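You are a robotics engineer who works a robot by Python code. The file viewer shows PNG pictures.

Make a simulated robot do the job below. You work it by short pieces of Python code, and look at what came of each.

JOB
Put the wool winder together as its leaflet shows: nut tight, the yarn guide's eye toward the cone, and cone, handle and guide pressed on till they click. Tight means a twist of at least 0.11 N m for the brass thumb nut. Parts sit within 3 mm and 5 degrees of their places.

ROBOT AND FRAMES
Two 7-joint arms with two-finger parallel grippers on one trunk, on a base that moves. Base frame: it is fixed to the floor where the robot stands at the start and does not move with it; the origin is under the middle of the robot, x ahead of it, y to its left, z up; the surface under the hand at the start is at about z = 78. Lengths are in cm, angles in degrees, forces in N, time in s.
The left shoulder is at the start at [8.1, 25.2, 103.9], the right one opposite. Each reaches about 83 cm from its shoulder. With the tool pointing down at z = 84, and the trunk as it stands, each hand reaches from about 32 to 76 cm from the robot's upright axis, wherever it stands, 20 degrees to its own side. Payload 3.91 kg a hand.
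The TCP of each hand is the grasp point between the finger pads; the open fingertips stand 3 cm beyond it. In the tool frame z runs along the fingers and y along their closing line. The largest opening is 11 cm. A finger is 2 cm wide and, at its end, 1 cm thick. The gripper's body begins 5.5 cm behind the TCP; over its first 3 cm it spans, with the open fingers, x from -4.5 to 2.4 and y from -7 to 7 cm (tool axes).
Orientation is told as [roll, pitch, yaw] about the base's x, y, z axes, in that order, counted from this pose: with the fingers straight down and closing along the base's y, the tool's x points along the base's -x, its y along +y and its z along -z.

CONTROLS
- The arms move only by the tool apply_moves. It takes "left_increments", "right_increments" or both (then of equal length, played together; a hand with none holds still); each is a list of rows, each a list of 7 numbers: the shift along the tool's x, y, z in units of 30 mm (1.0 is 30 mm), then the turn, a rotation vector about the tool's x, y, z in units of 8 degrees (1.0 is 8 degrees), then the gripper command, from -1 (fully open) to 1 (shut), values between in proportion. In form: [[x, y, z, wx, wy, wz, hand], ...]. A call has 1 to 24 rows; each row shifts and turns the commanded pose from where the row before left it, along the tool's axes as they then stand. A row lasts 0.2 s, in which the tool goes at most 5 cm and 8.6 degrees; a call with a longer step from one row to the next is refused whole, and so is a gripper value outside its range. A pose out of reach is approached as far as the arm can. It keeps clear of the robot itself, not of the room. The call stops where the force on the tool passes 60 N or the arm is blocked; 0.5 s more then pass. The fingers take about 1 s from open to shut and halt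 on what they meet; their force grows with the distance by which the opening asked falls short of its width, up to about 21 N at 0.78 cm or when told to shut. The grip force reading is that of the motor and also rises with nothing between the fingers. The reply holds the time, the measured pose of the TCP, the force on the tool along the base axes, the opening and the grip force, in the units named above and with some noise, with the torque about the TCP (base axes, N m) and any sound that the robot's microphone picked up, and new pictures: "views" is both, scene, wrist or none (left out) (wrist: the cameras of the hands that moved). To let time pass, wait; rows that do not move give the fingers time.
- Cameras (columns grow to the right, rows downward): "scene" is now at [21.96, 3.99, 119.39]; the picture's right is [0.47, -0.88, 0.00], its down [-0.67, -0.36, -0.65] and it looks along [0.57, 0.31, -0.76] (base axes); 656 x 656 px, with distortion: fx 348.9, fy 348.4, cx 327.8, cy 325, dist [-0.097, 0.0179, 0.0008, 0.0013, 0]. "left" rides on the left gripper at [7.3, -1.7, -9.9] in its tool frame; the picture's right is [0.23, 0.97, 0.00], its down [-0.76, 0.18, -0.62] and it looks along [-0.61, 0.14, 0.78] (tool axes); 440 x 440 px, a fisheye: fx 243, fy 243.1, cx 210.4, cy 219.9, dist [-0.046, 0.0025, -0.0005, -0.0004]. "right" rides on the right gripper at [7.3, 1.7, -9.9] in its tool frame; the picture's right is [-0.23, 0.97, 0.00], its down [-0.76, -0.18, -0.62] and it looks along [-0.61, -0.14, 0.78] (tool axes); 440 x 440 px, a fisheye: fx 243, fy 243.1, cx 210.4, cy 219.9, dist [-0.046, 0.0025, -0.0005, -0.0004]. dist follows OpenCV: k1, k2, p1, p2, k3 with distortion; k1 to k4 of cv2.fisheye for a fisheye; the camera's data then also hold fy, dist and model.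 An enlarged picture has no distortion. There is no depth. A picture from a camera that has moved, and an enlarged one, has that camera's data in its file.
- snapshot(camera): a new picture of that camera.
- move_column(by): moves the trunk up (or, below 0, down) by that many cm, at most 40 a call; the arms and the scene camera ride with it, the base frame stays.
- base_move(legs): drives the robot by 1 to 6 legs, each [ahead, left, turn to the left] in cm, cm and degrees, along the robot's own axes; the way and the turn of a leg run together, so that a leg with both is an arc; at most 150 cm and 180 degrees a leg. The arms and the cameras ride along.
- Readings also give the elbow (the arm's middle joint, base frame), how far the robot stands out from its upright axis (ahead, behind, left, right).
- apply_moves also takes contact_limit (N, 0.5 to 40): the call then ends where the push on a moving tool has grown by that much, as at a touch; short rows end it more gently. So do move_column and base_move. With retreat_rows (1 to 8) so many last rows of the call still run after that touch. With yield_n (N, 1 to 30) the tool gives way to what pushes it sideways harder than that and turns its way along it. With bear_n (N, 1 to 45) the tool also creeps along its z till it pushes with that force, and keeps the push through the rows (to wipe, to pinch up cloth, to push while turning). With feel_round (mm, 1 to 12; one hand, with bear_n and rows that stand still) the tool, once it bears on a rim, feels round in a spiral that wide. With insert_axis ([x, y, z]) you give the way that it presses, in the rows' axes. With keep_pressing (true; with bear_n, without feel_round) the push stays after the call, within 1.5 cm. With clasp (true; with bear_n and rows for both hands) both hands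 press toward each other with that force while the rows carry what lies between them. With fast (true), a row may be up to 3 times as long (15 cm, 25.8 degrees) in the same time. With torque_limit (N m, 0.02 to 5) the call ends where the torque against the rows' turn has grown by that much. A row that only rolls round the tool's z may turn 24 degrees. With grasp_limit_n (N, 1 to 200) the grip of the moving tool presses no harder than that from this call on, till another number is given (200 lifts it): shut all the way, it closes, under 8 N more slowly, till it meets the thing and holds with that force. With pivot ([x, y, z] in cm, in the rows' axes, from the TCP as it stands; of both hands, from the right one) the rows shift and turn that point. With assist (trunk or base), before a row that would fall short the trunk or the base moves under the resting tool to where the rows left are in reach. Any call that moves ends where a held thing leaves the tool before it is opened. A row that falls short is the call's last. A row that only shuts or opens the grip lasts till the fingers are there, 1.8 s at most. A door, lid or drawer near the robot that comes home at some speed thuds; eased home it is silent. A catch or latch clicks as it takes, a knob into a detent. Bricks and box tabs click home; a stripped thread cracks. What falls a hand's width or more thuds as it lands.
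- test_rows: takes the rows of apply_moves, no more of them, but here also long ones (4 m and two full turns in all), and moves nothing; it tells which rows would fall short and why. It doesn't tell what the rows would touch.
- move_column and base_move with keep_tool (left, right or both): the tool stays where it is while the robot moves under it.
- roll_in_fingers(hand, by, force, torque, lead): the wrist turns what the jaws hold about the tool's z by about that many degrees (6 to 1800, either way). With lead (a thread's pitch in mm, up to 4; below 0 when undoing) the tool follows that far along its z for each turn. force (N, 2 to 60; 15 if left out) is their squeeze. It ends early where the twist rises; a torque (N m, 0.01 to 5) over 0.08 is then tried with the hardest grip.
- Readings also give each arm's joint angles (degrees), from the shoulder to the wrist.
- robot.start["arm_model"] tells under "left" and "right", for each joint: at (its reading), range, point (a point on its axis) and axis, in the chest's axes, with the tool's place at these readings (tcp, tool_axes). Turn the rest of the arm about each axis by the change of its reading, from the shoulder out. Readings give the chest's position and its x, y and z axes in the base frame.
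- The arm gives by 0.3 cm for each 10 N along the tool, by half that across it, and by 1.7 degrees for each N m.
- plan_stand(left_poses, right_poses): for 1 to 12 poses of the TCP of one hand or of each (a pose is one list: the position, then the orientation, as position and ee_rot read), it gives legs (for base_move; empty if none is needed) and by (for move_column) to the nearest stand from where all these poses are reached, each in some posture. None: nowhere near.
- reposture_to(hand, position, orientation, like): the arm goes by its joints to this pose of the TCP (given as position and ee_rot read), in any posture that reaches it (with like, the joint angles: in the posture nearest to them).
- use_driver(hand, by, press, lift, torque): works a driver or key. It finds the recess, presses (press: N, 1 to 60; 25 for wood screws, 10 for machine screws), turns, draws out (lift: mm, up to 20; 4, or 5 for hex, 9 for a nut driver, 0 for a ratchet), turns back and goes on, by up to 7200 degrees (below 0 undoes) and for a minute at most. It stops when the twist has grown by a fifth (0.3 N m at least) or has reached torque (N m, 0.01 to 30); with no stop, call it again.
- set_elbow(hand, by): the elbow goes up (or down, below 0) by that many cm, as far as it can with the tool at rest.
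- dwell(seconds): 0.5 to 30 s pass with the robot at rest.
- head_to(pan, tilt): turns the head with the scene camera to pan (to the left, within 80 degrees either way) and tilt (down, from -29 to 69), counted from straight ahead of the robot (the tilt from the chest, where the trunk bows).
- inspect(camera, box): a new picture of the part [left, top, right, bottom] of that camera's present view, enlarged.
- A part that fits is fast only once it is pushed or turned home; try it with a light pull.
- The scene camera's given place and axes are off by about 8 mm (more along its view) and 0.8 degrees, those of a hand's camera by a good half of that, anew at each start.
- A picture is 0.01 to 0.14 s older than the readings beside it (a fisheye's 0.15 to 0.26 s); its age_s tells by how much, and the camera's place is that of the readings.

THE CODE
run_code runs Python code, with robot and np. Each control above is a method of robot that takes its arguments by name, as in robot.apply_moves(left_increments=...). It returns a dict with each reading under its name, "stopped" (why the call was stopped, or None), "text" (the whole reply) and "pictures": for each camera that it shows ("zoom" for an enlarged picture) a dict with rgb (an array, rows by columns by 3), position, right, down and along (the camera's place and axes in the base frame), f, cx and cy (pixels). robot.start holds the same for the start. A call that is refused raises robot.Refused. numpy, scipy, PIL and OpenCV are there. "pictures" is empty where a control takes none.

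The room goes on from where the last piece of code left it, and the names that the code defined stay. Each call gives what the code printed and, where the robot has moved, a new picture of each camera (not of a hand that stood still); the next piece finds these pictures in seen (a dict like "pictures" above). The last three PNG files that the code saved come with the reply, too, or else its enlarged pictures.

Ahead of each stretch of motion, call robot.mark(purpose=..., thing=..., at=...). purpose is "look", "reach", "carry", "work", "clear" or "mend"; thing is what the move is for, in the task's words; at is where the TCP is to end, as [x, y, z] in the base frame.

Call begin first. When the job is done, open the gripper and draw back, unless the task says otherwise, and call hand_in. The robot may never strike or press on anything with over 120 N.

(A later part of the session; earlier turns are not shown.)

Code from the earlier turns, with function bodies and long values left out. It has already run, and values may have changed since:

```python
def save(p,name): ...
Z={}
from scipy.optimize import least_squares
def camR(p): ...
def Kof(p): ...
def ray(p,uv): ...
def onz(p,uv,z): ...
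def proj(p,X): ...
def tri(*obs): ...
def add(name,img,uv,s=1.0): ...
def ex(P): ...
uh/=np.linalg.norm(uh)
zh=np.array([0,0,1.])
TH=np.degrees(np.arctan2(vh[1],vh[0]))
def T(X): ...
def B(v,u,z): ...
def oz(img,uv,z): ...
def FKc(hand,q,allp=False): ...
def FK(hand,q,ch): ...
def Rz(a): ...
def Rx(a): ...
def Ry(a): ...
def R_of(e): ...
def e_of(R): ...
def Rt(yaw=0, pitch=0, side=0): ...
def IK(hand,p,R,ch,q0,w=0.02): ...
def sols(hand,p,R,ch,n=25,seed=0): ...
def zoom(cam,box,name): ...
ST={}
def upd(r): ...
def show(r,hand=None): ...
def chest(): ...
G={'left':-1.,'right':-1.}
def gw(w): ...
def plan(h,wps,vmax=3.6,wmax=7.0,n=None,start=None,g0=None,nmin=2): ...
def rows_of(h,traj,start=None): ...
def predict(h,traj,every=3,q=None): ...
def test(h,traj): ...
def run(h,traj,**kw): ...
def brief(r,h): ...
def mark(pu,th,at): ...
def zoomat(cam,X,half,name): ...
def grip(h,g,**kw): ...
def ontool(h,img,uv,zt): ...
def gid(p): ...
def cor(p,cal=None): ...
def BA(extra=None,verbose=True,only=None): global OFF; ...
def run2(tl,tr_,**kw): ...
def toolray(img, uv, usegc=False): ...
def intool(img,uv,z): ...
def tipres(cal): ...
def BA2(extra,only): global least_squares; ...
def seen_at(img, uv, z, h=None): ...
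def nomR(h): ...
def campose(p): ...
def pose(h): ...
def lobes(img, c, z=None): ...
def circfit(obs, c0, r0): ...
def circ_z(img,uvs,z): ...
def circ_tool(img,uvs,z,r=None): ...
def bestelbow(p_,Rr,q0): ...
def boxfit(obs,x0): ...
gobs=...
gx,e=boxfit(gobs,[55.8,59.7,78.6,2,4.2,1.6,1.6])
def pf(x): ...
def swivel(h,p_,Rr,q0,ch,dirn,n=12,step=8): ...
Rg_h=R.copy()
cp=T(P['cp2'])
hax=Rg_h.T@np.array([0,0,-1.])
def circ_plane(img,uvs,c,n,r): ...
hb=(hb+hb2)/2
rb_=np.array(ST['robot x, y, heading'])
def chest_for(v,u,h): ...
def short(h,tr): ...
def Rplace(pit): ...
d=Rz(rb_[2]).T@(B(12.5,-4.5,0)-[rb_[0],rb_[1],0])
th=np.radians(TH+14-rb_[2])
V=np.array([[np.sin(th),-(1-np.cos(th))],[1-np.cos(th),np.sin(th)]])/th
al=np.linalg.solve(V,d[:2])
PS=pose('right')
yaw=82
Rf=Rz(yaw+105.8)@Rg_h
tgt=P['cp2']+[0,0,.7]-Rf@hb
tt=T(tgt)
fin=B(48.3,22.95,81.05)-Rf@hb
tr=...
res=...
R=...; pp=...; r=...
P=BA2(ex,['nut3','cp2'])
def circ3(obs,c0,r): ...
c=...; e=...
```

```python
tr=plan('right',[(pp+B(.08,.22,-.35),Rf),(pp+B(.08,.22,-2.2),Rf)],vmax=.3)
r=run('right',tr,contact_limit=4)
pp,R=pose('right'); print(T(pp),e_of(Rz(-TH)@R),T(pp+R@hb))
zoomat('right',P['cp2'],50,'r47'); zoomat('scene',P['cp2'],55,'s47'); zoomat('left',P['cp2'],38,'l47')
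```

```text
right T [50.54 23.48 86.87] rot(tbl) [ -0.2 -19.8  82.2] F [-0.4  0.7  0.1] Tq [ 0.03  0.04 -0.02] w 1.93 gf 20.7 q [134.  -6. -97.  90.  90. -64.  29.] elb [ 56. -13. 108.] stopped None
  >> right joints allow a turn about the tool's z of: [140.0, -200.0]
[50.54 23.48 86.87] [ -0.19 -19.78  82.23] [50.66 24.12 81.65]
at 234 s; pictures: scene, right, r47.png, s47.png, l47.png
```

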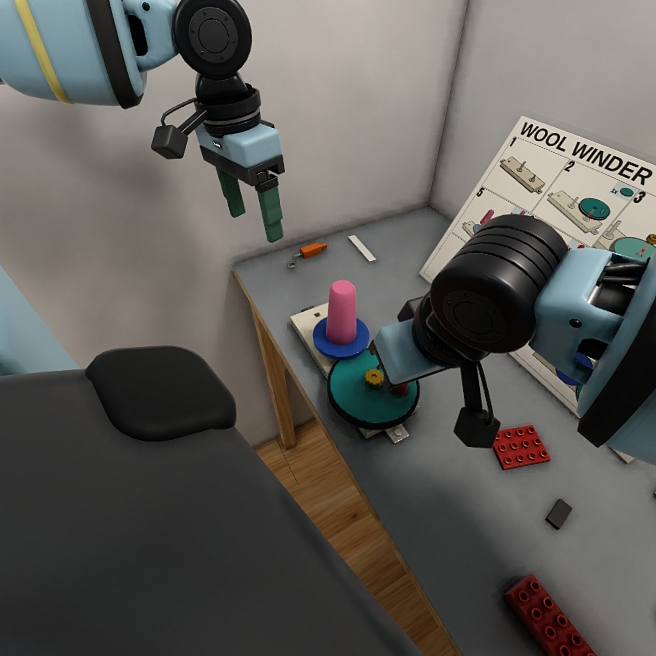

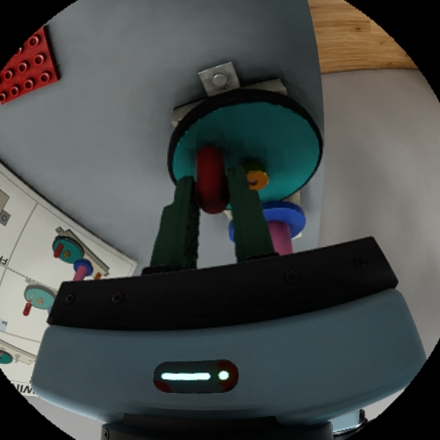

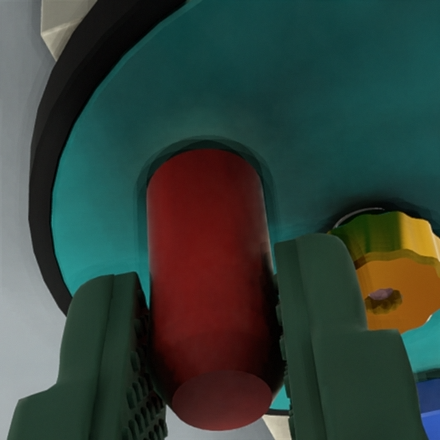

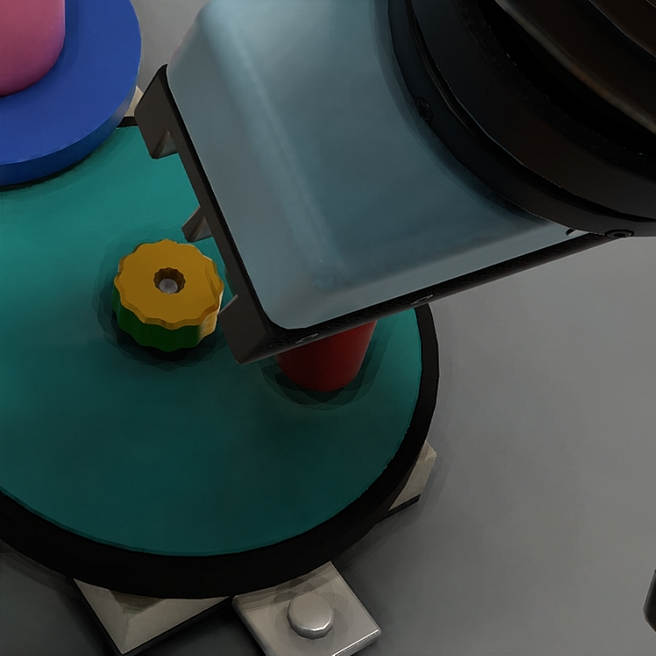

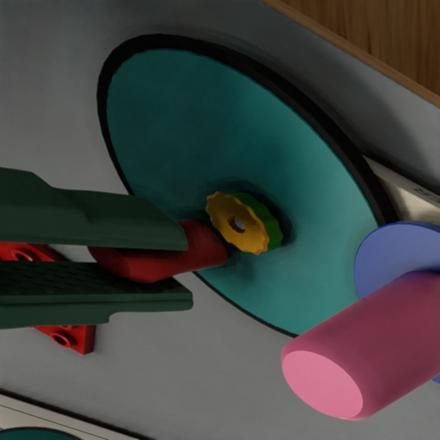

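```python
c,e=circ3([('s47',[(280,362),(322,390),(300,384),(350,381),(364,360)]),('l47',[(190,221),(228,259),(219,236)])],B(50.5,23.8,81.55),.93); print(T(c),e)
st=T(P['stud']); c_=T(c); a0=np.degrees(np.arctan2(c_[1]-st[1],c_[0]-st[0])); print(a0,np.hypot(c_[1]-st[1],c_[0]-st[0]))
rad=3.33; arc=lambda a: B(rad*np.cos(np.radians(a)),rad*np.sin(np.radians(a)),0)
n=8; w=np.minimum(1,np.minimum(np.arange(n)+.5,n-np.arange(n)-.5)/2); A=a0+(-90-a0)*np.cumsum(w)/w.sum()
tr=[(pp+arc(a)-arc(a0),R,1.) for a in A]
mark('carry','handle',tr[-1][0])
r=run('right',tr,contact_limit=8)
pp,R=pose('right'); print(T(pp),e_of(Rz(-TH)@R),T(pp+R@hb))
zoomat('right',pp+R@hb,60,'r48'); zoomat('left',B(48.3,24,82),38,'l48')
```

```text
[50.64 23.81 81.58] 0.09554540143376833
-46.49860972482042 3.415050508831441
right T [48.16 22.23 86.77] rot(tbl) [ -0.4 -19.9  82.3] F [-0.7  2.1 -0.4] Tq [ 0.04  0.03 -0.01] w 1.93 gf 21.1 q [135.  -6. -97.  95.  89. -64.  34.] elb [ 56. -13. 109.] stopped None
  >> right joints allow a turn about the tool's z of: [140.0, -200.0]
[48.16 22.23 86.77] [ -0.39 -19.92  82.32] [48.3  22.88 81.55]
at 236 s; pictures: scene, right, r48.png, l48.png
```

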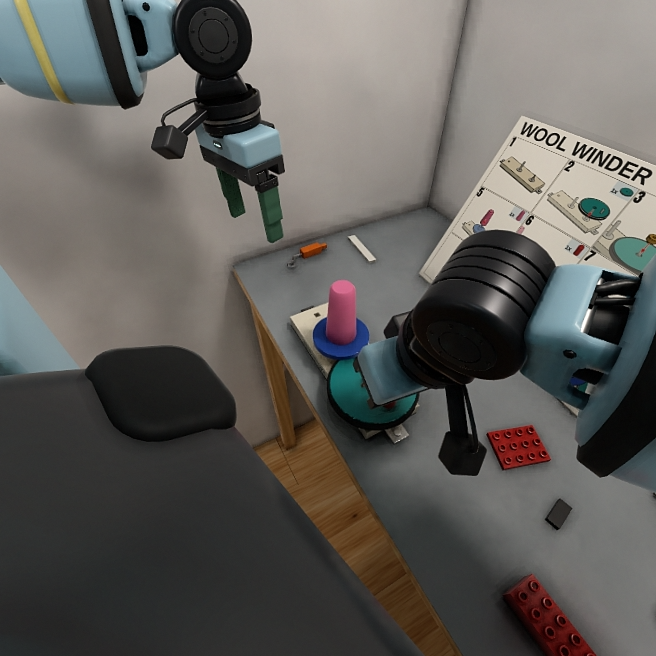

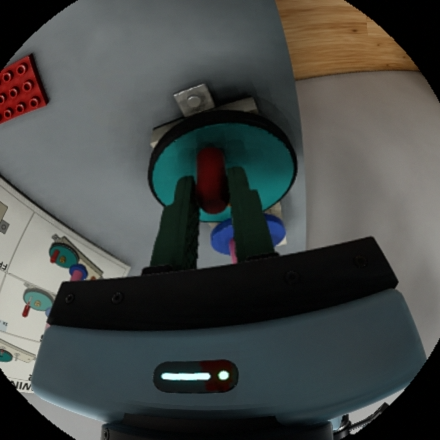

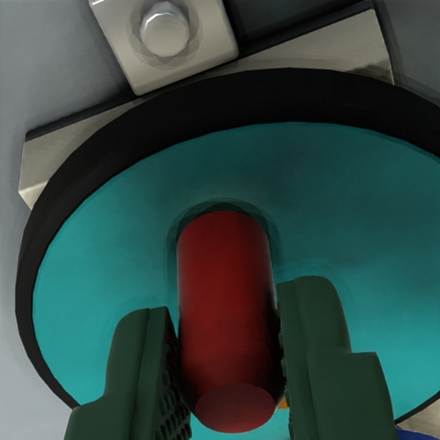

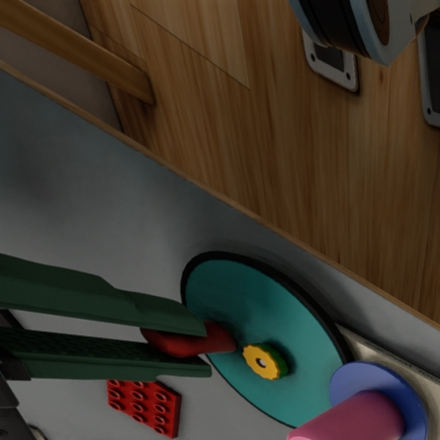

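```python
mark('work','handle',pp-[0,0,.5])
tr=plan('right',[(pp+B(0,.04,-1.2),R)],vmax=.13)
r=run('right',tr,contact_limit=15)
pp,R=pose('right'); print(T(pp),e_of(Rz(-TH)@R),T(pp+R@hb))
zoomat('right',pp+R@hb,60,'r49')
```

```text
right T [48.13 22.56 86.4 ] rot(tbl) [ -0.3 -20.1  82.2] F [ 0.5  1.4 -0.3] Tq [-0.03  0.    0.02] w 1.93 gf 21.1 q [134.  -6. -97.  95.  88. -64.  34.] elb [ 56. -13. 109.] stopped stopped in row 11 (right hand): the force on the tool changed by as much as was asked; the commanded pose now lies on the row's line, as far along as the tool got
  >> right joints allow a turn about the tool's z of: [140.0, -200.0]
  >> heard: snap
  >> stopped in row 11 (right hand): the force on the tool changed by as much as was asked; the commanded pose now lies on the row's line, as far along as the tool got
[48.13 22.56 86.4 ] [ -0.29 -20.11  82.21] [48.27 23.23 81.18]
at 239 s; pictures: scene, right, r49.png
```

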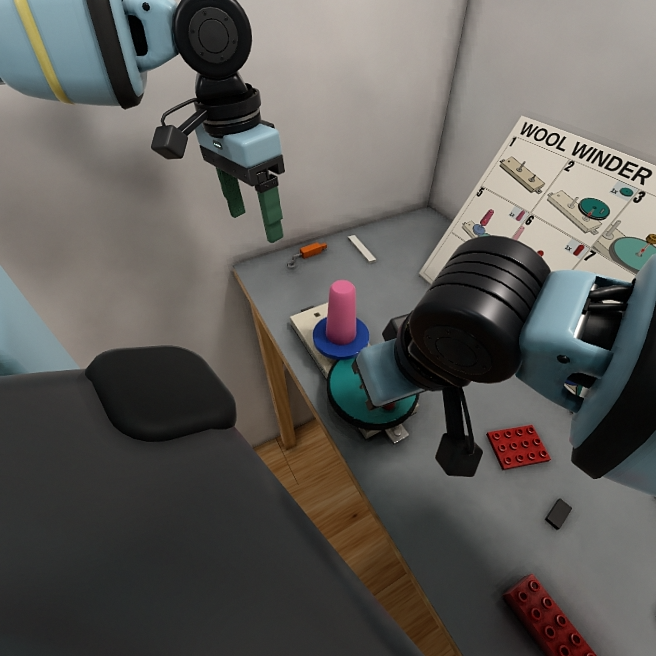

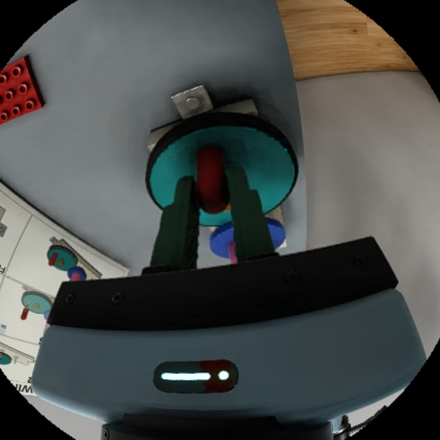

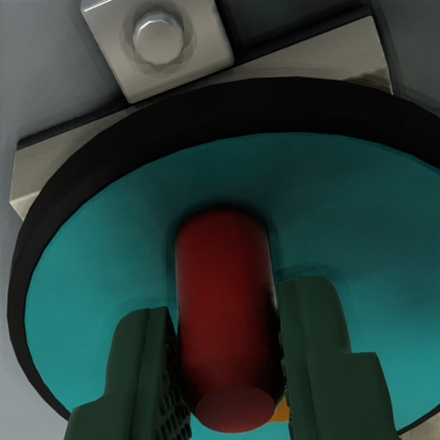

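```python
Rgd=Rt(3.5,48); gtip=B(56.7,56.7,78.62); gT=gtip-Rgd[:,2]*3.3; ghov=gT+B(-2.5,-.6,4.5); print(T(gT),T(ghov))
PL=pose('left')
trL=plan('left',[(ghov,Rgd,gw(9.6))],vmax=2,wmax=4.2,start=PL); print(len(trL))
q=predict('left',trL,3); tr2=plan('left',[(gT,Rgd)],start=trL[-1][:2]); predict('left',tr2,9,q); test('left',trL+tr2)
PR=pose('right')
trR=plan('right',[(PR[0]-PR[1][:,2]*1.2+[0,0,2.6],None,gw(3.4)),(B(51,12,95),Rt(62,14),gw(6)),(B(54,-4,101),Rt(30,5),gw(9))],g0=gw(3.4),start=PR,n=len(trL)); predict('right',trR,4); test('right',trR)
```

```text
[54.25 56.55 80.83] [51.75 55.95 85.33]
13
2 [43.9 49.7 95.3] [ 36. 108.   5. 117. 105. -77.  26.] elbow [ 10.  53. 114.] 0.01
5 [46.5 51.8 91.9] [ 46. 102.  -9. 118.  93. -65.  24.] elbow [  8.  54. 110.] 0.04
8 [49.2 53.9 88.6] [ 50. 102. -24. 117.  86. -44.  21.] elbow [  8.  54. 109.] 0.02
11 [51.6 55.8 85.6] [ 50.  99. -31. 113.  78. -27.  19.] elbow [  8.  55. 107.] 0.01
12 [51.8 56.  85.3] [ 50.  98. -31. 112.  77. -26.  19.] elbow [  8.  55. 107.] 0.0
3 [54.3 56.6 80.8] [ 50.  86. -30. 106.  71. -31.  16.] elbow [ 10.  55. 100.] 0.0
every row is in reach
3 [49.2 18.2 92.9] [141.   1. -92. 101.  95. -71.  40.] elbow [ 57. -17. 113.] 0.01
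7 [52.1  7.1 97. ] [148.  16. -92. 112. 104. -80.  57.] elbow [ 57. -26. 116.] 0.01
11 [ 53.9  -3.4 100.8] [154.  31. -92. 118. 114. -88.  69.] elbow [ 55. -35. 118.] 0.0
12 [ 54.  -4. 101.] [154.  32. -92. 118. 114. -89.  69.] elbow [ 55. -36. 118.] 0.0
every row is in reach
at 239 s; pictures: scene
```

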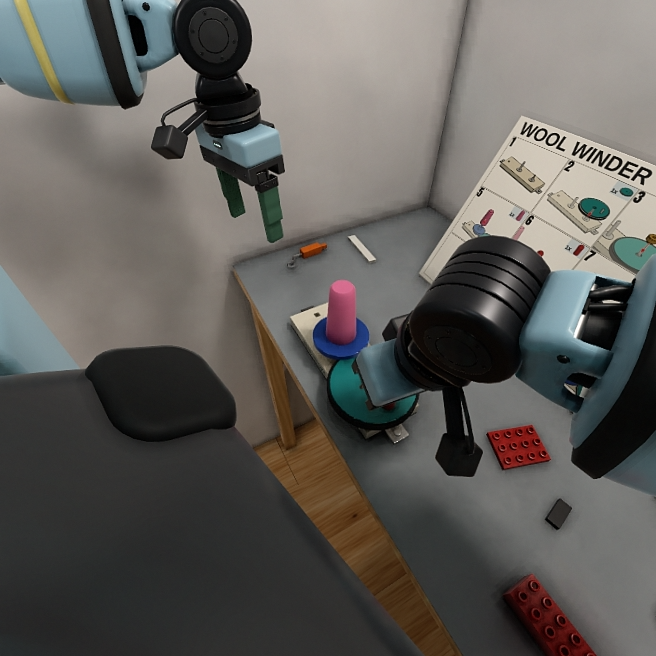

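```python
gtip=B(56.75,56.25,78.62); gT=gtip-Rgd[:,2]*3.3; ghov=gT+B(-2.5,-.8,4.5)
mark('clear','handle',B(54,-4,101))
grip('right',gw(3.3))
PR=pose('right')
trL=plan('left',[(ghov,Rgd,gw(10.6))],vmax=2,wmax=4.2,start=PL)
trR=plan('right',[(PR[0]-PR[1][:,2]*1.2+[0,0,2.6],None,gw(3.3)),(B(51,12,95),Rt(62,14),gw(6)),(B(54,-4,101),Rt(30,5),gw(9))],start=PR,n=len(trL))
mark('reach','yarn guide',gT)
r=run2(trL,trR)
pp,R=pose('left'); print(T(pp),e_of(Rz(-TH)@R))
zoomat('left',B(54,59.5,78.6),60,'l50'); zoomat('scene',B(52,57,82),70,'s50'); zoomat('scene',B(48,30,83),85,'s50b')
```

```text
right T [47.97 22.26 86.29] rot(tbl) [ -0.2 -20.1  82.2] F [ 0.  -0.5 -0.5] Tq [ 0.01  0.02 -0.01] w 3.35 gf 0.1 q [134.  -6. -97.  95.  88. -64.  34.] elb [ 56. -14. 109.] stopped None
  >> right joints allow a turn about the tool's z of: [140.0, -200.0]
left T [51.76 55.39 85.4 ] rot(tbl) [  0.1 -48.1   3.4] F [-0.1 -0.2 -0.8] Tq [ 0.02  0.   -0.02] w 10.55 gf 0.0 q [ 49.  97. -32. 112.  75. -26.  20.] elb [  8.  55. 107.] stopped None
  >> left joints allow a turn about the tool's z of: [360.0, -150.0]
  >> right joints allow a turn about the tool's z of: [110.0, -250.0]
right T [ 54.06  -4.   101.36] rot(tbl) [-0.1 -5.  30. ] F [ 0.7 -1.6 -0.4] Tq [ 0.02 -0.01  0.01] w 8.92 gf 0.0 q [152.  32. -91. 118. 113. -90.  69.] elb [ 55. -36. 118.] stopped None
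  >> left joints allow a turn about the tool's z of: [360.0, -150.0]
  >> right joints allow a turn about the tool's z of: [110.0, -250.0]
[51.76 55.39 85.4 ] [  0.06 -48.06   3.36]
at 242 s; pictures: scene, right, left, l50.png, s50.png, s50b.png
```

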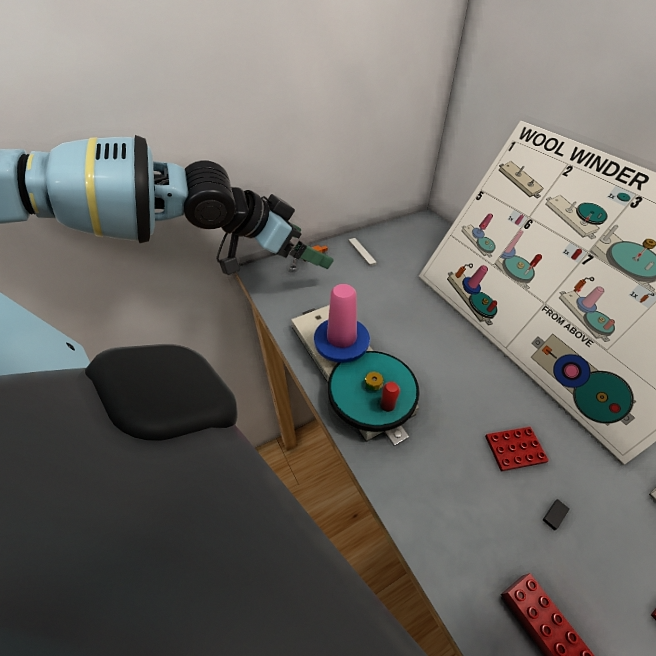

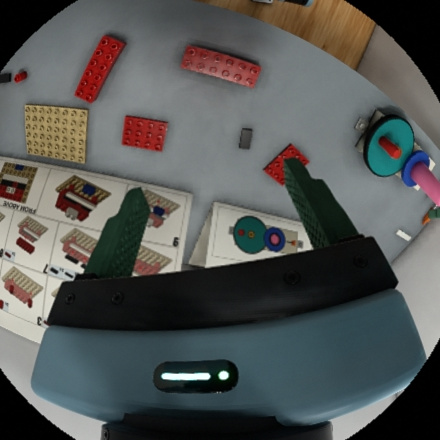

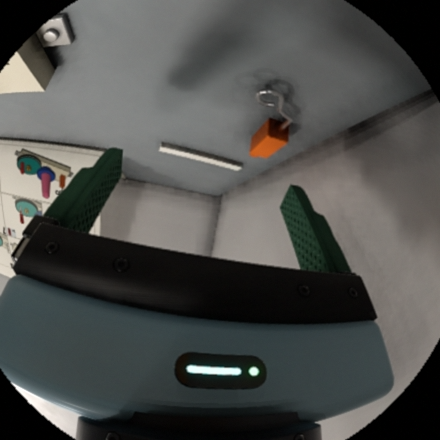

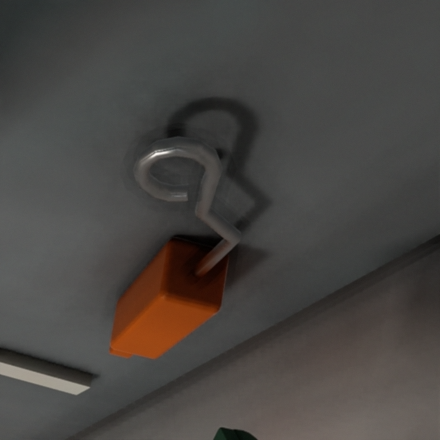

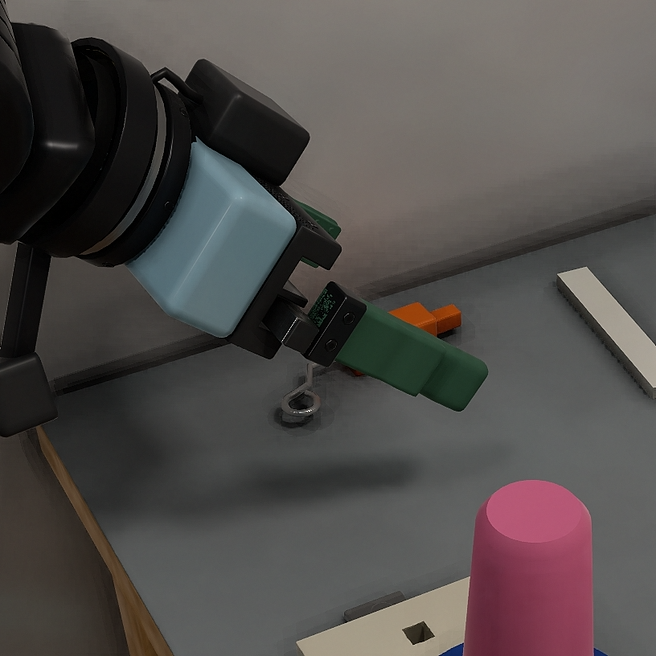

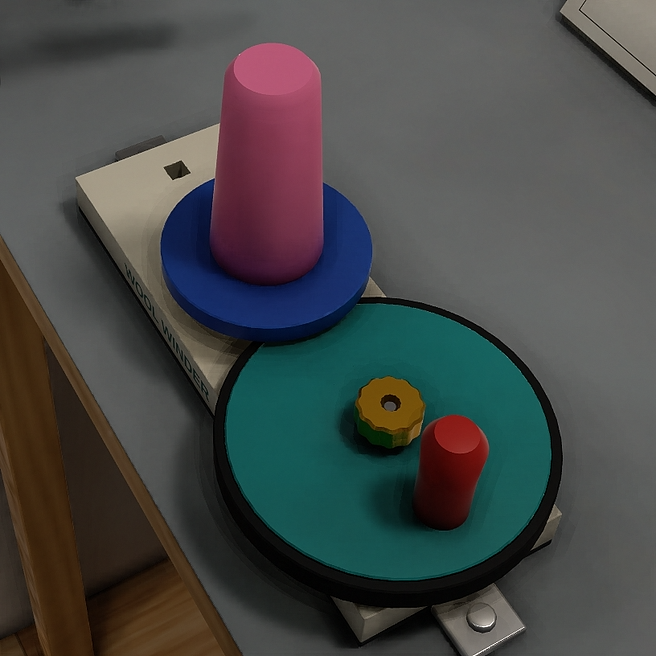

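```python
print('handle top',T(onz(cor(Z['s50b']),(456,434),85.3)))
gx2,e=boxfit(gobs+[('l50',(-1,-1,1),(163,293)),('l50',(-1,1,1),(221,311)),('l50',(-1,-1,-1),(172,236)),('l50',(1,1,1),(155,361)),('l50',(1,-1,1),(110,347))],gx); print(gx2,e)
Lc=dict(seen['left']); Lc['cam']='left'; Sc=dict(seen['scene']); Sc['cam']='scene'
def plane(p,a,b):
    o,d1=ray(p,a); _,d2=ray(p,b); n=np.cross(d1,d2); n[2]=0; n/=np.linalg.norm(n); o_,d=ray(p,((a[0]+b[0])/2,(a[1]+b[1])/2)); n=np.array([-d[1],d[0],0]); n/=np.linalg.norm(n); return n[:2],n@o
n1,c1=plane(cor(Lc),(219,205),(213,250)); n2,c2=plane(cor(Sc),(430,190),(440,140)); print('wall corner',T(np.r_[np.linalg.solve([n1,n2],[c1,c2]),80]))
for x,y,z in [(1,-5.28,3),(-1,-5.28,3),(1,-6.28,3),(-1,-6.28,3),(1,-6.28,3.3)]: print((x,y,z),proj(cor(Z['s50']),pp+R@[x,y,z]))
```

```text
handle top [48.26 23.02 85.3 ]
[55.92 60.03 78.65  2.94  4.13  1.62  1.52] 3.4883796246451766
wall corner [89.99 65.02 80.  ]
(1, -5.28, 3) [[444.59 399.68]]
(-1, -5.28, 3) [[474.39 356.5 ]]
(1, -6.28, 3) [[458.28 413.44]]
(-1, -6.28, 3) [[488.51 369.97]]
(1, -6.28, 3.3) [[463.31 415.75]]
at 242 s; pictures: none, as the robot has not moved
```

```python
Rgd=Rt(3.0,48); gtip=B(56.8,56.3,78.65); gT=gtip-Rgd[:,2]*3.0; print(T(gT))
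g=G['left']
tr=plan('left',[(gT+B(-.3,-.1,1.5),Rgd),(gT+[0,0,.45],Rgd)],vmax=.5)
tr+=[(gT+[0,0,.45-.13*k],Rgd,g) for k in range(1,7)]
tr+=[(tr[-1][0]+[0,0,.1],Rgd,g)]
print(len(tr))
r=run('left',tr,contact_limit=2.5,retreat_rows=1)
pp,R=pose('left'); print(T(pp),e_of(Rz(-TH)@R),'low corner',T(pp+R@[1,0,3]))
zoomat('left',B(54,59,78.6),80,'l51'); zoomat('scene',B(53,57,80),60,'s51')
```

```text
[54.57 56.18 80.66]
20
left T [54.58 56.23 80.8 ] rot(tbl) [  0.1 -48.    2.9] F [ 0.3 -0.   0.6] Tq [0.06 0.01 0.02] w 10.55 gf 0.0 q [ 50.  84. -29. 105.  70. -32.  14.] elb [ 10.  55. 100.] stopped None
  >> left joints allow a turn about the tool's z of: [180.0, -310.0]
  >> a touch in row 17; it went on from row 20
[54.58 56.23 80.8 ] [  0.08 -48.04   2.89] low corner [56.14 56.31 78.05]
at 247 s; pictures: scene, left, l51.png, s51.png
```

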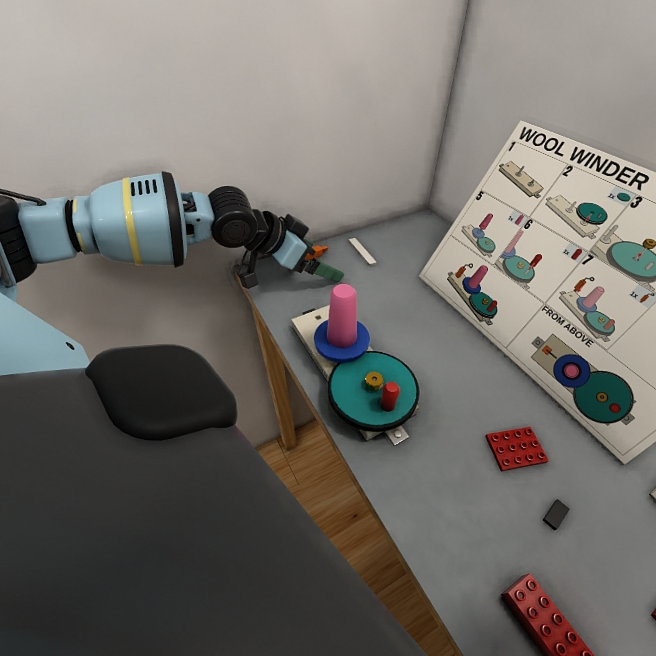

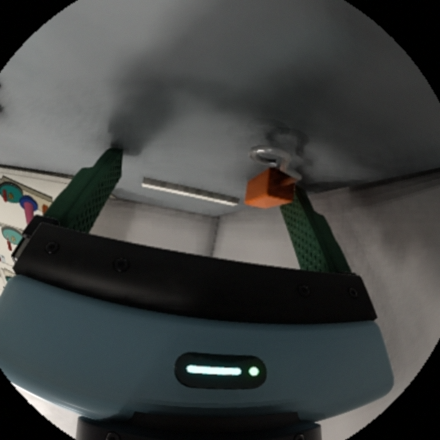

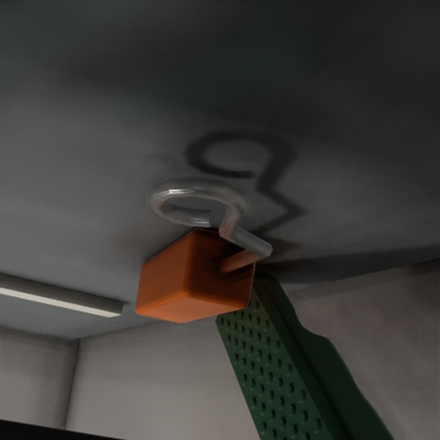

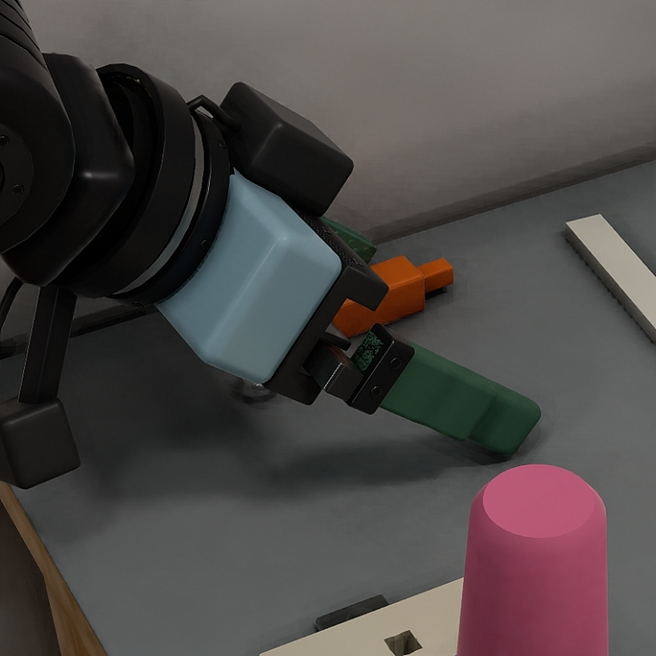

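```python
rows=[[0,0,0,0,0,0,gw(w)] for w in (9.8,9.0,8.2,7.2,6.2,5.2,4.2,3.3,2.5)]
r=upd(robot.apply_moves(left_increments=rows)); G['left']=gw(2.5); brief(r,'left')
pp,R=pose('left')
zoomat('left',pp+R@[0,0,2],70,'l52'); zoomat('scene',B(53,57,80),55,'s52')
```

```text
left T [54.68 56.11 80.92] rot(tbl) [  0.2 -48.1   2.8] F [-0.9 -0.1  0.4] Tq [ 0.04  0.03 -0.01] w 2.48 gf 0.1 q [ 50.  84. -29. 105.  70. -32.  14.] elb [ 10.  55. 100.] stopped None
  >> left joints allow a turn about the tool's z of: [180.0, -310.0]
at 251 s; pictures: scene, left, l52.png, s52.png
```

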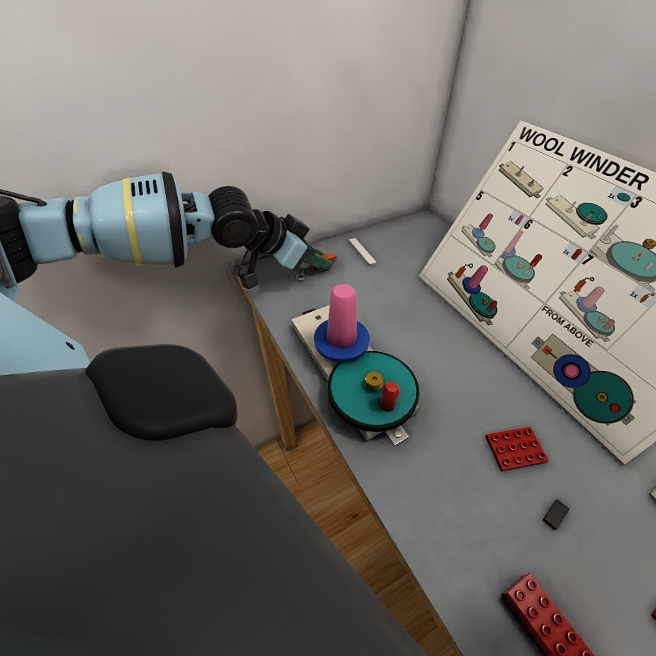

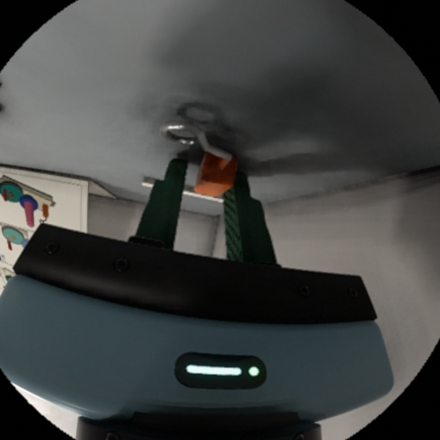

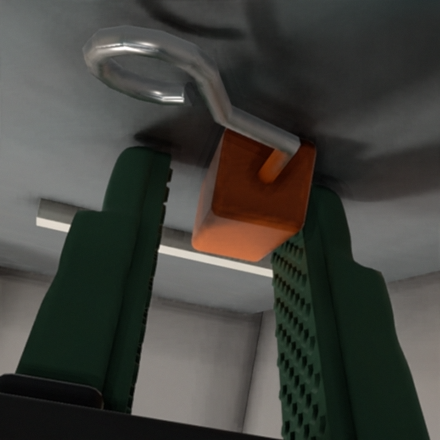

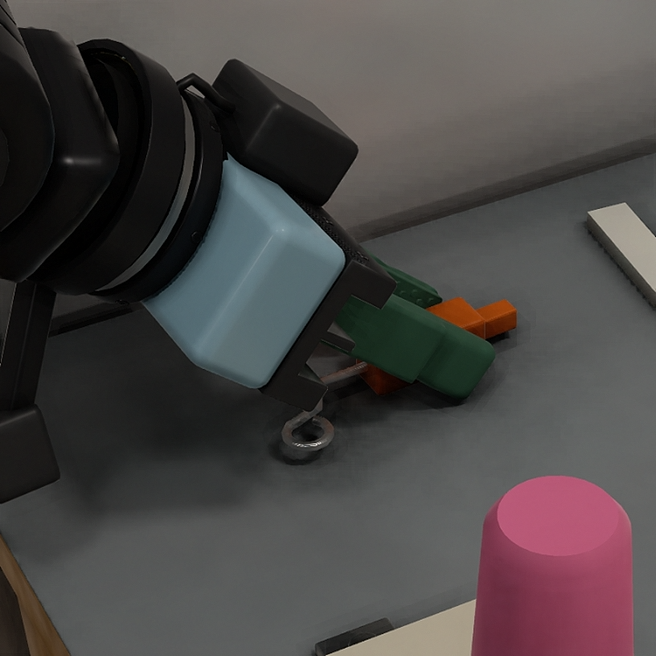

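```python
d=R.T@np.array([0,0,-.09])/3
r=upd(robot.apply_moves(left_increments=[[*map(float,d),0,0,0,gw(2.0)],[0,0,0,0,0,0,1.]])); G['left']=1.; brief(r,'left')
pp,R=pose('left'); Rg_g=R.copy(); pg=pp.copy(); print(T(pp),e_of(Rz(-TH)@R))
zoomat('left',pp+R@[0,0,2],70,'l53'); zoomat('scene',B(54,56,79.5),55,'s53')
```

```text
left T [54.65 56.18 80.68] rot(tbl) [ -0.  -48.1   2.9] F [ 0.7 -0.4  1.1] Tq [ 0.02 -0.06  0.03] w 1.61 gf 20.7 q [ 50.  84. -29. 105.  70. -32.  14.] elb [ 10.  55. 100.] stopped None
  >> left joints allow a turn about the tool's z of: [180.0, -310.0]
[54.65 56.18 80.68] [ -0.02 -48.12   2.92]
at 252 s; pictures: scene, left, l53.png, s53.png
```

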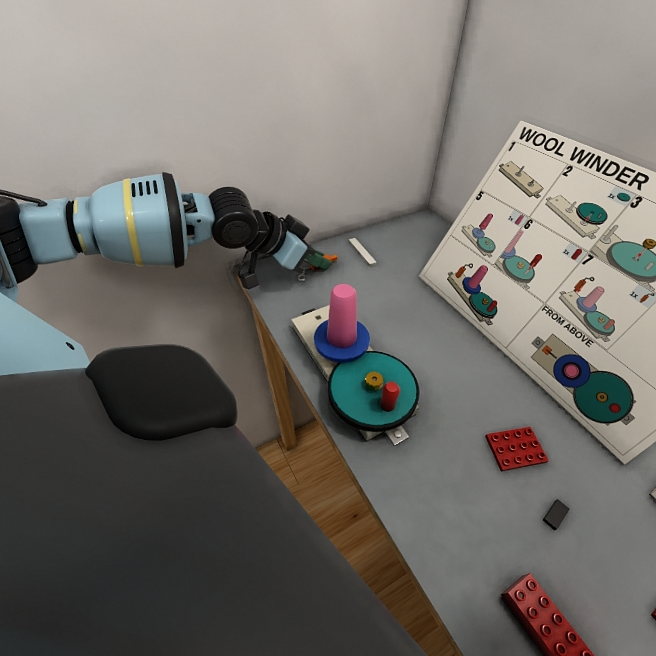

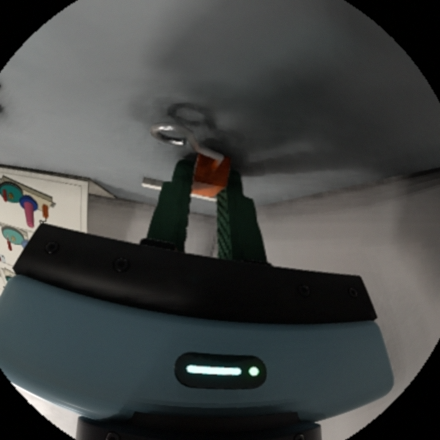

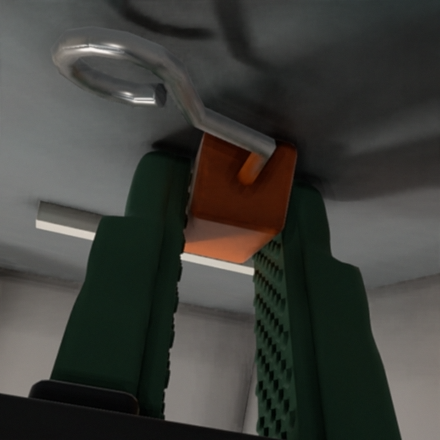

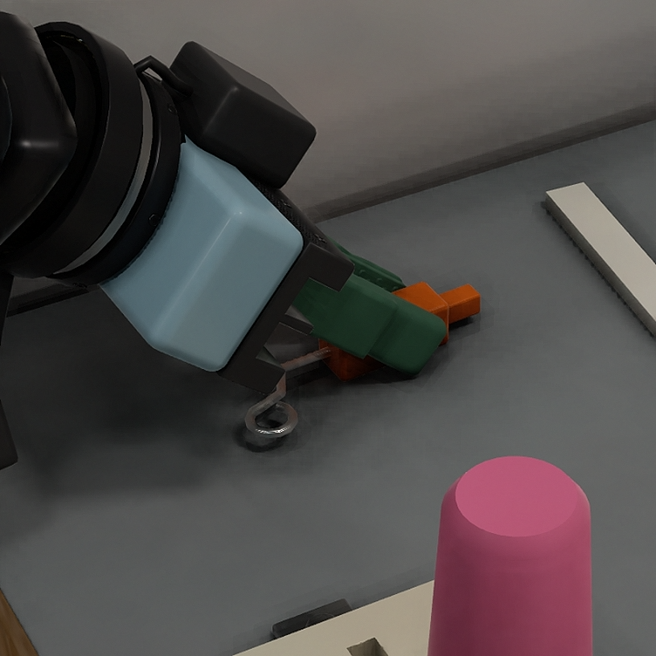

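```python
mark('carry','yarn guide',B(50.3,42.1,84))
tr=plan('left',[(pp+B(0,-.1,1.3),None),(pp+B(-.5,-2.2,6.5),Ry(0)@R)],vmax=1.0)
r=run('left',tr)
pp,R=pose('left'); print(T(pp),e_of(Rz(-TH)@R))
zoomat('left',pp+R@[0,0,2],70,'l54'); zoomat('scene',pp+R@[0,0,2],55,'s54')
```

```text
left T [54.05 53.81 87.23] rot(tbl) [  0.1 -48.    2.9] F [ 0.8  0.4 -0.7] Tq [-0.   -0.01  0.04] w 1.6 gf 21.2 q [ 52.  90. -26. 112.  72. -37.  20.] elb [ 10.  55. 103.] stopped None
  >> left joints allow a turn about the tool's z of: [190.0, -150.0]
[54.05 53.81 87.23] [  0.12 -48.05   2.93]
at 254 s; pictures: scene, left, l54.png, s54.png
```

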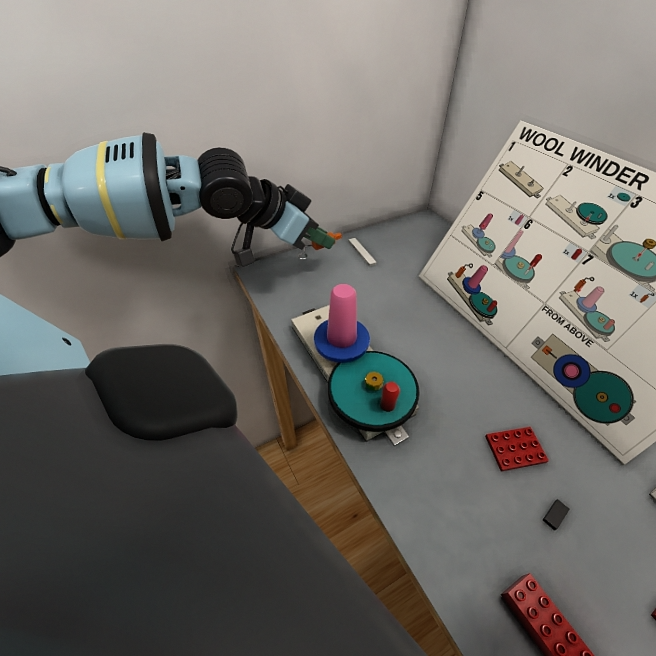

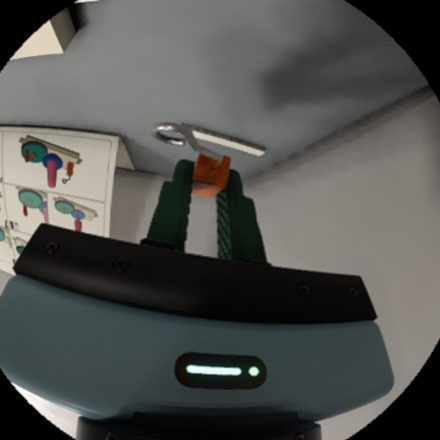

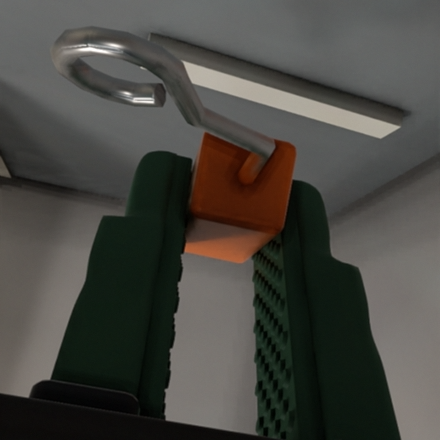

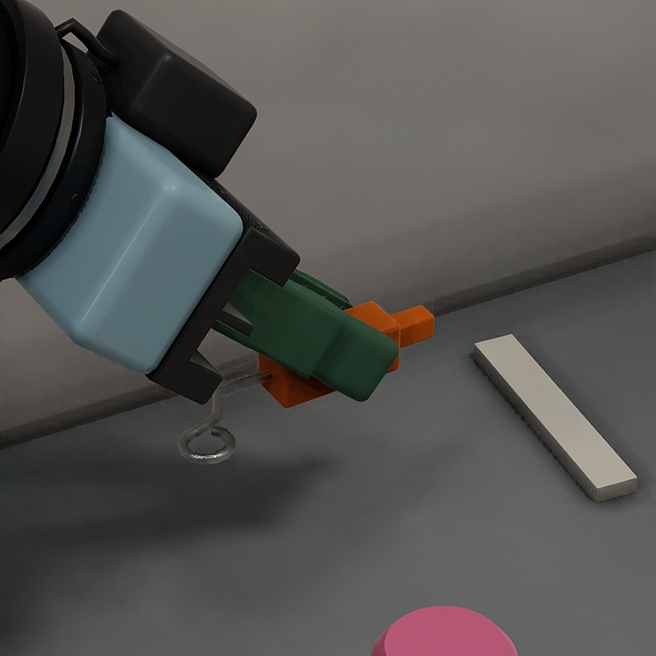

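```python
ga0=Rg_g.T@B(np.cos(np.radians(2.92)),np.sin(np.radians(2.92)),0); gc0=Rg_g.T@(B(55.95+.2,56.27,78.67)-pg); print(ga0,gc0)
def gframe(x):
    a=np.radians(x[3]); ax=np.array([-np.cos(a),0,np.sin(a)]); y=np.array([0,1.,0]); return np.array(x[:3]),ax,y,np.cross(ax,y)
def gpt(x,l,s,t):
    c,ax,y,up=gframe(x); return c+ax*l+y*s+up*t
hw=.82; hl=2.08; pw=.39; pl=3.6
def gfit(obs,x0,pp,R):
    def f(x): return np.r_[np.concatenate([(proj(cor(Z[i]),pp+R@(gpt(x,*s)+(x[4:7] if i[0]=='s' else 0)))[0]-uv)/(2.5 if i[0]=='s' else 3) for i,s,uv in obs]),x[1]/.05,(x[3]-x0[3])/1.0,x[4:7]/.15]
    s=least_squares(f,np.r_[x0,0,0,0]); return s.x,np.abs(s.fun).max()
x0=np.r_[gc0,np.degrees(np.arctan2(ga0[2],-ga0[0]))]; print(x0,R@gframe(x0)[3])
go=[('l54',(-hl,-hw,-hw),(205,129)),('l54',(-hl,hw,-hw),(298,143)),('l54',(-hl,hw,hw),(283,233)),('l54',(-hl,-hw,hw),(188,215)),('l54',(hl,hw,hw),(246,265)),('l54',(-hl,0,0),(245,178)),
('s54',(-hl,-hw,-hw),(284,409)),('s54',(hl,hw,hw),(372,298)),('s54',(hl,-hw,hw),(399,323)),('s54',(pl,pw,pw),(421,305)),('s54',(pl,-pw,pw),(435,316)),('s54',(pl,-pw,-pw),(435,334))]
xg,e=gfit(go,x0,pp,R); print(xg,e)
c_,ax_,y_,up_=gframe(xg); pegT=gpt(xg,pl,0,0); print('peg tip in tool',pegT)
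# tool orientation that puts the guide's axis down and its y along u
M=np.array([-zh,uh,np.cross(-zh,uh)]).T@np.array([ax_,y_,up_]); Rpl=M; print(e_of(Rz(-TH)@Rpl))
tgt=P['sq']+[0,0,.7]-Rpl@pegT; tt=T(tgt); print(tt)
p0=T(pp)
tr=plan('left',[(B(53,51.5,90),Rt(2,22)),(B(51.5,48.5,91),Rt(0,-12)),(B(tt[0]+.2,tt[1]+2.2,88.5),Rt(0,-38)),(tgt,Rpl)],vmax=2.2,wmax=5.5); print(len(tr))
predict('left',tr,3); test('left',tr+[(tgt-[0,0,2.8],Rpl,1.)])
```

```text
[-0.67  0.    0.74] [0.49 0.01 2.46]
[ 0.49  0.01  2.46 48.12] [ 0. -0.  1.]
[ 0.41  0.01  2.47 48.34  0.12  0.01 -0.01] 2.060149548408333
peg tip in tool [-1.98  0.01  5.16]
[ 0.   41.66  0.  ]
[50.2  42.08 85.68]
20
2 [53.6 52.9 88.6] [ 61.  83. -24. 112.  76. -60.  16.] elbow [ 11.  55. 100.] 0.04
5 [53.  51.5 90. ] [ 78.  71. -29. 106.  76. -89.  14.] elbow [17. 55. 97.] 0.02
8 [52.3 50.2 90.7] [  90.   63.  -35.   99.   76. -110.   14.] elbow [22. 54. 97.] 0.01
11 [51.6 48.7 91. ] [ 113.   61.  -65.   92.   88. -115.   16.] elbow [ 25.  54. 102.] 0.06
14 [50.9 46.7 90.3] [ 133.   55.  -99.   85.  103. -115.   17.] elbow [ 29.  52. 107.] 0.03
17 [50.3 43.2 87.3] [ 136.   46. -114.   81.  114. -115.   19.] elbow [ 33.  49. 108.] 0.0
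19 [50.2 42.1 85.7] [ 134.   45. -115.   81.  114. -114.   20.] elbow [ 34.  49. 108.] 0.0
every row is in reach
at 254 s; pictures: scene
```

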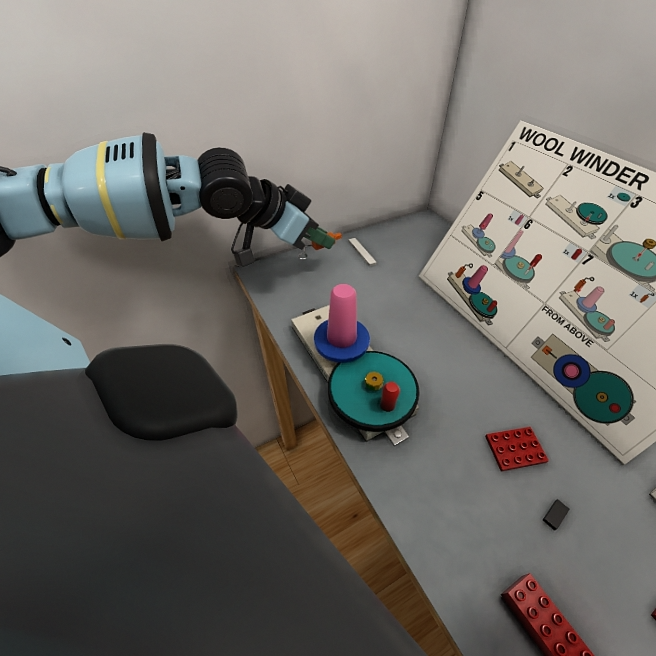

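```python
PS=(pp,R)
for extra in (3,7):
    print(extra,short('left',tr+[(tgt,Rt(0,-41.66-extra),1.),(tgt-[0,0,2.8],Rt(0,-41.66-extra),1.)]))
ch=chest(); qL=np.array(ST['left_joint angles'])
hv=tgt+B(.2,2.5,3)
for q0 in ([-25,138,30,80,133,-97,8],[-30,125,45,80,120,-105,8]):
    qb,e=IK('left',hv,Rpl,ch,np.array(q0,float),.01); print(qb.round(),e)
    for s in np.linspace(0,1,7):
        q=qL+(qb-qL)*s; t,R_,pts,_=FK('left',q,ch); print('  ',round(s,2),T(t).round(1),'elb',T(pts[3]).round(1),'wrist',T(pts[5]).round(),e_of(Rz(-TH)@R_).round())
tr_b=plan('left',[(B(52.5,50,95),Rt(2,24)),(B(51.3,47,95),Rt(0,-12)),(B(tt[0]+.2,tt[1]+2.2,89.5),Rt(0,-38)),(tgt,Rpl)],vmax=2.2,wmax=5.5,start=PS); predict('left',tr_b,3)
```

```text
3 every row is in reach
7 every row is in reach
[ -26.  146.   31.   77.  132. -102.    5.] 0.0014518308458970266
   0.0 [54.1 54.1 87.3] elb [  9.4  55.2 103.6] wrist [ 40.  53. 100.] [  0. -48.   3.]
   0.17 [48.4 60.7 86.2] elb [  8.9  54.7 108.8] wrist [ 39.  57. 102.] [  5. -31.   9.]
   0.33 [44.6 63.8 87.6] elb [ 11.   53.9 113.8] wrist [ 40.  59. 106.] [ 10. -16.  13.]
   0.5 [43.7 63.4 89.7] elb [ 15.4  52.6 117.6] wrist [ 44.  59. 108.] [13. -2. 15.]
   0.67 [45.3 59.7 91. ] elb [ 21.5  50.8 119.5] wrist [ 50.  57. 109.] [13. 12. 15.]
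   0.83 [48.  53.3 90.6] elb [ 28.4  48.4 119.1] wrist [ 57.  52. 107.] [10. 26. 11.]
   1.0 [50.4 44.6 88.7] elb [ 35.2  45.2 116.2] wrist [ 63.  45. 103.] [ 0. 42.  0.]
[ -33.  139.   47.   77.  123. -110.   11.] 0.0017788119114681795
   0.0 [54.1 54.1 87.3] elb [  9.4  55.2 103.6] wrist [ 40.  53. 100.] [  0. -48.   3.]
   0.17 [48.9 60.6 86.6] elb [  9.   54.8 108.2] wrist [ 39.  57. 103.] [  6. -32.   9.]
   0.33 [45.6 63.5 88.1] elb [ 11.1  54.2 112.6] wrist [ 41.  59. 106.] [ 10. -17.  14.]
   0.5 [44.9 62.9 90. ] elb [ 15.4  53.3 115.9] wrist [ 45.  58. 108.] [13. -4. 16.]
   0.67 [46.4 59.1 90.9] elb [ 21.3  52.  117.2] wrist [ 51.  56. 109.] [14. 11. 15.]
   0.83 [48.7 52.7 90.3] elb [ 27.8  50.2 116.2] wrist [ 57.  51. 107.] [10. 26. 11.]
   1.0 [50.4 44.6 88.7] elb [ 34.   47.7 112.8] wrist [ 63.  45. 103.] [-0. 42. -0.]
2 [53.4 52.3 91. ] [ 62.  85. -22. 114.  77. -59.  17.] elbow [ 11.  55. 102.] 0.04
5 [52.5 50.  95. ] [ 84.  71. -27. 109.  79. -94.  17.] elbow [18. 55. 98.] 0.03
8 [51.9 48.6 95. ] [  95.   62.  -34.  102.   79. -114.   17.] elbow [23. 54. 98.] 0.01
11 [51.4 47.4 95. ] [ 122.   62.  -70.   94.   93. -115.   19.] elbow [ 25.  54. 104.] 0.06
14 [50.9 46.1 93.8] [ 140.   55. -101.   86.  106. -115.   18.] elbow [ 28.  52. 109.] 0.03
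17 [50.4 44.1 89.2] [ 140.   47. -117.   81.  115. -115.   17.] elbow [ 32.  50. 110.] 0.01
20 [50.2 42.1 85.7] [ 136.   44. -118.   81.  116. -113.   20.] elbow [ 34.  49. 108.] 0.0
at 254 s; pictures: scene
```

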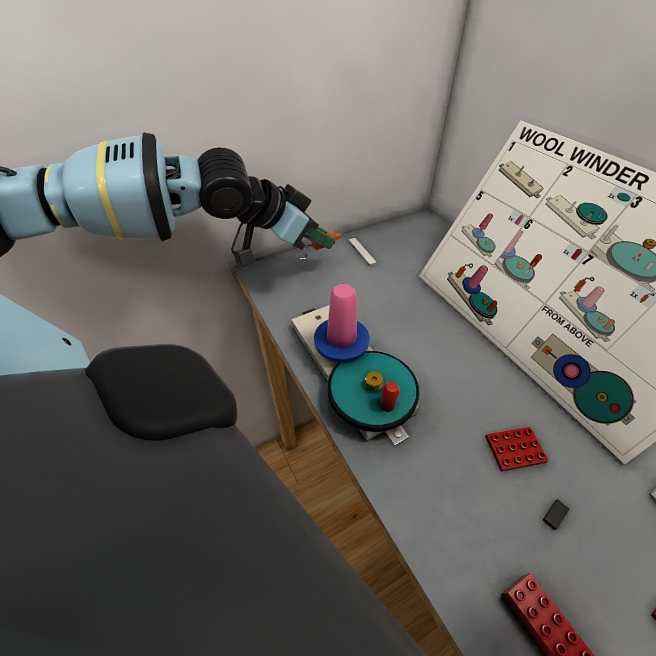

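```python
r=run('left',tr)
pp,R=pose('left'); print(T(pp),e_of(Rz(-TH)@R),T(pp+R@pegT))
zoomat('left',pp+R@[0,0,3],70,'l55'); zoomat('scene',P['sq']+[0,0,2.5],55,'s55'); zoomat('right',P['sq']+[0,0,2],37,'r55')
```

```text
left T [50.34 42.35 85.94] rot(tbl) [-0.4 41.5 -0.1] F [-0.9 -0.1  0.1] Tq [-0.   -0.03 -0.03] w 1.6 gf 20.8 q [ 136.   44. -118.   80.  116. -113.   18.] elb [ 34.  49. 108.] stopped None
  >> left joints allow a turn about the tool's z of: [190.0, -160.0]
[50.34 42.35 85.94] [-0.37 41.53 -0.14] [48.41 42.33 80.76]
at 258 s; pictures: scene, left, l55.png, s55.png, r55.png
```

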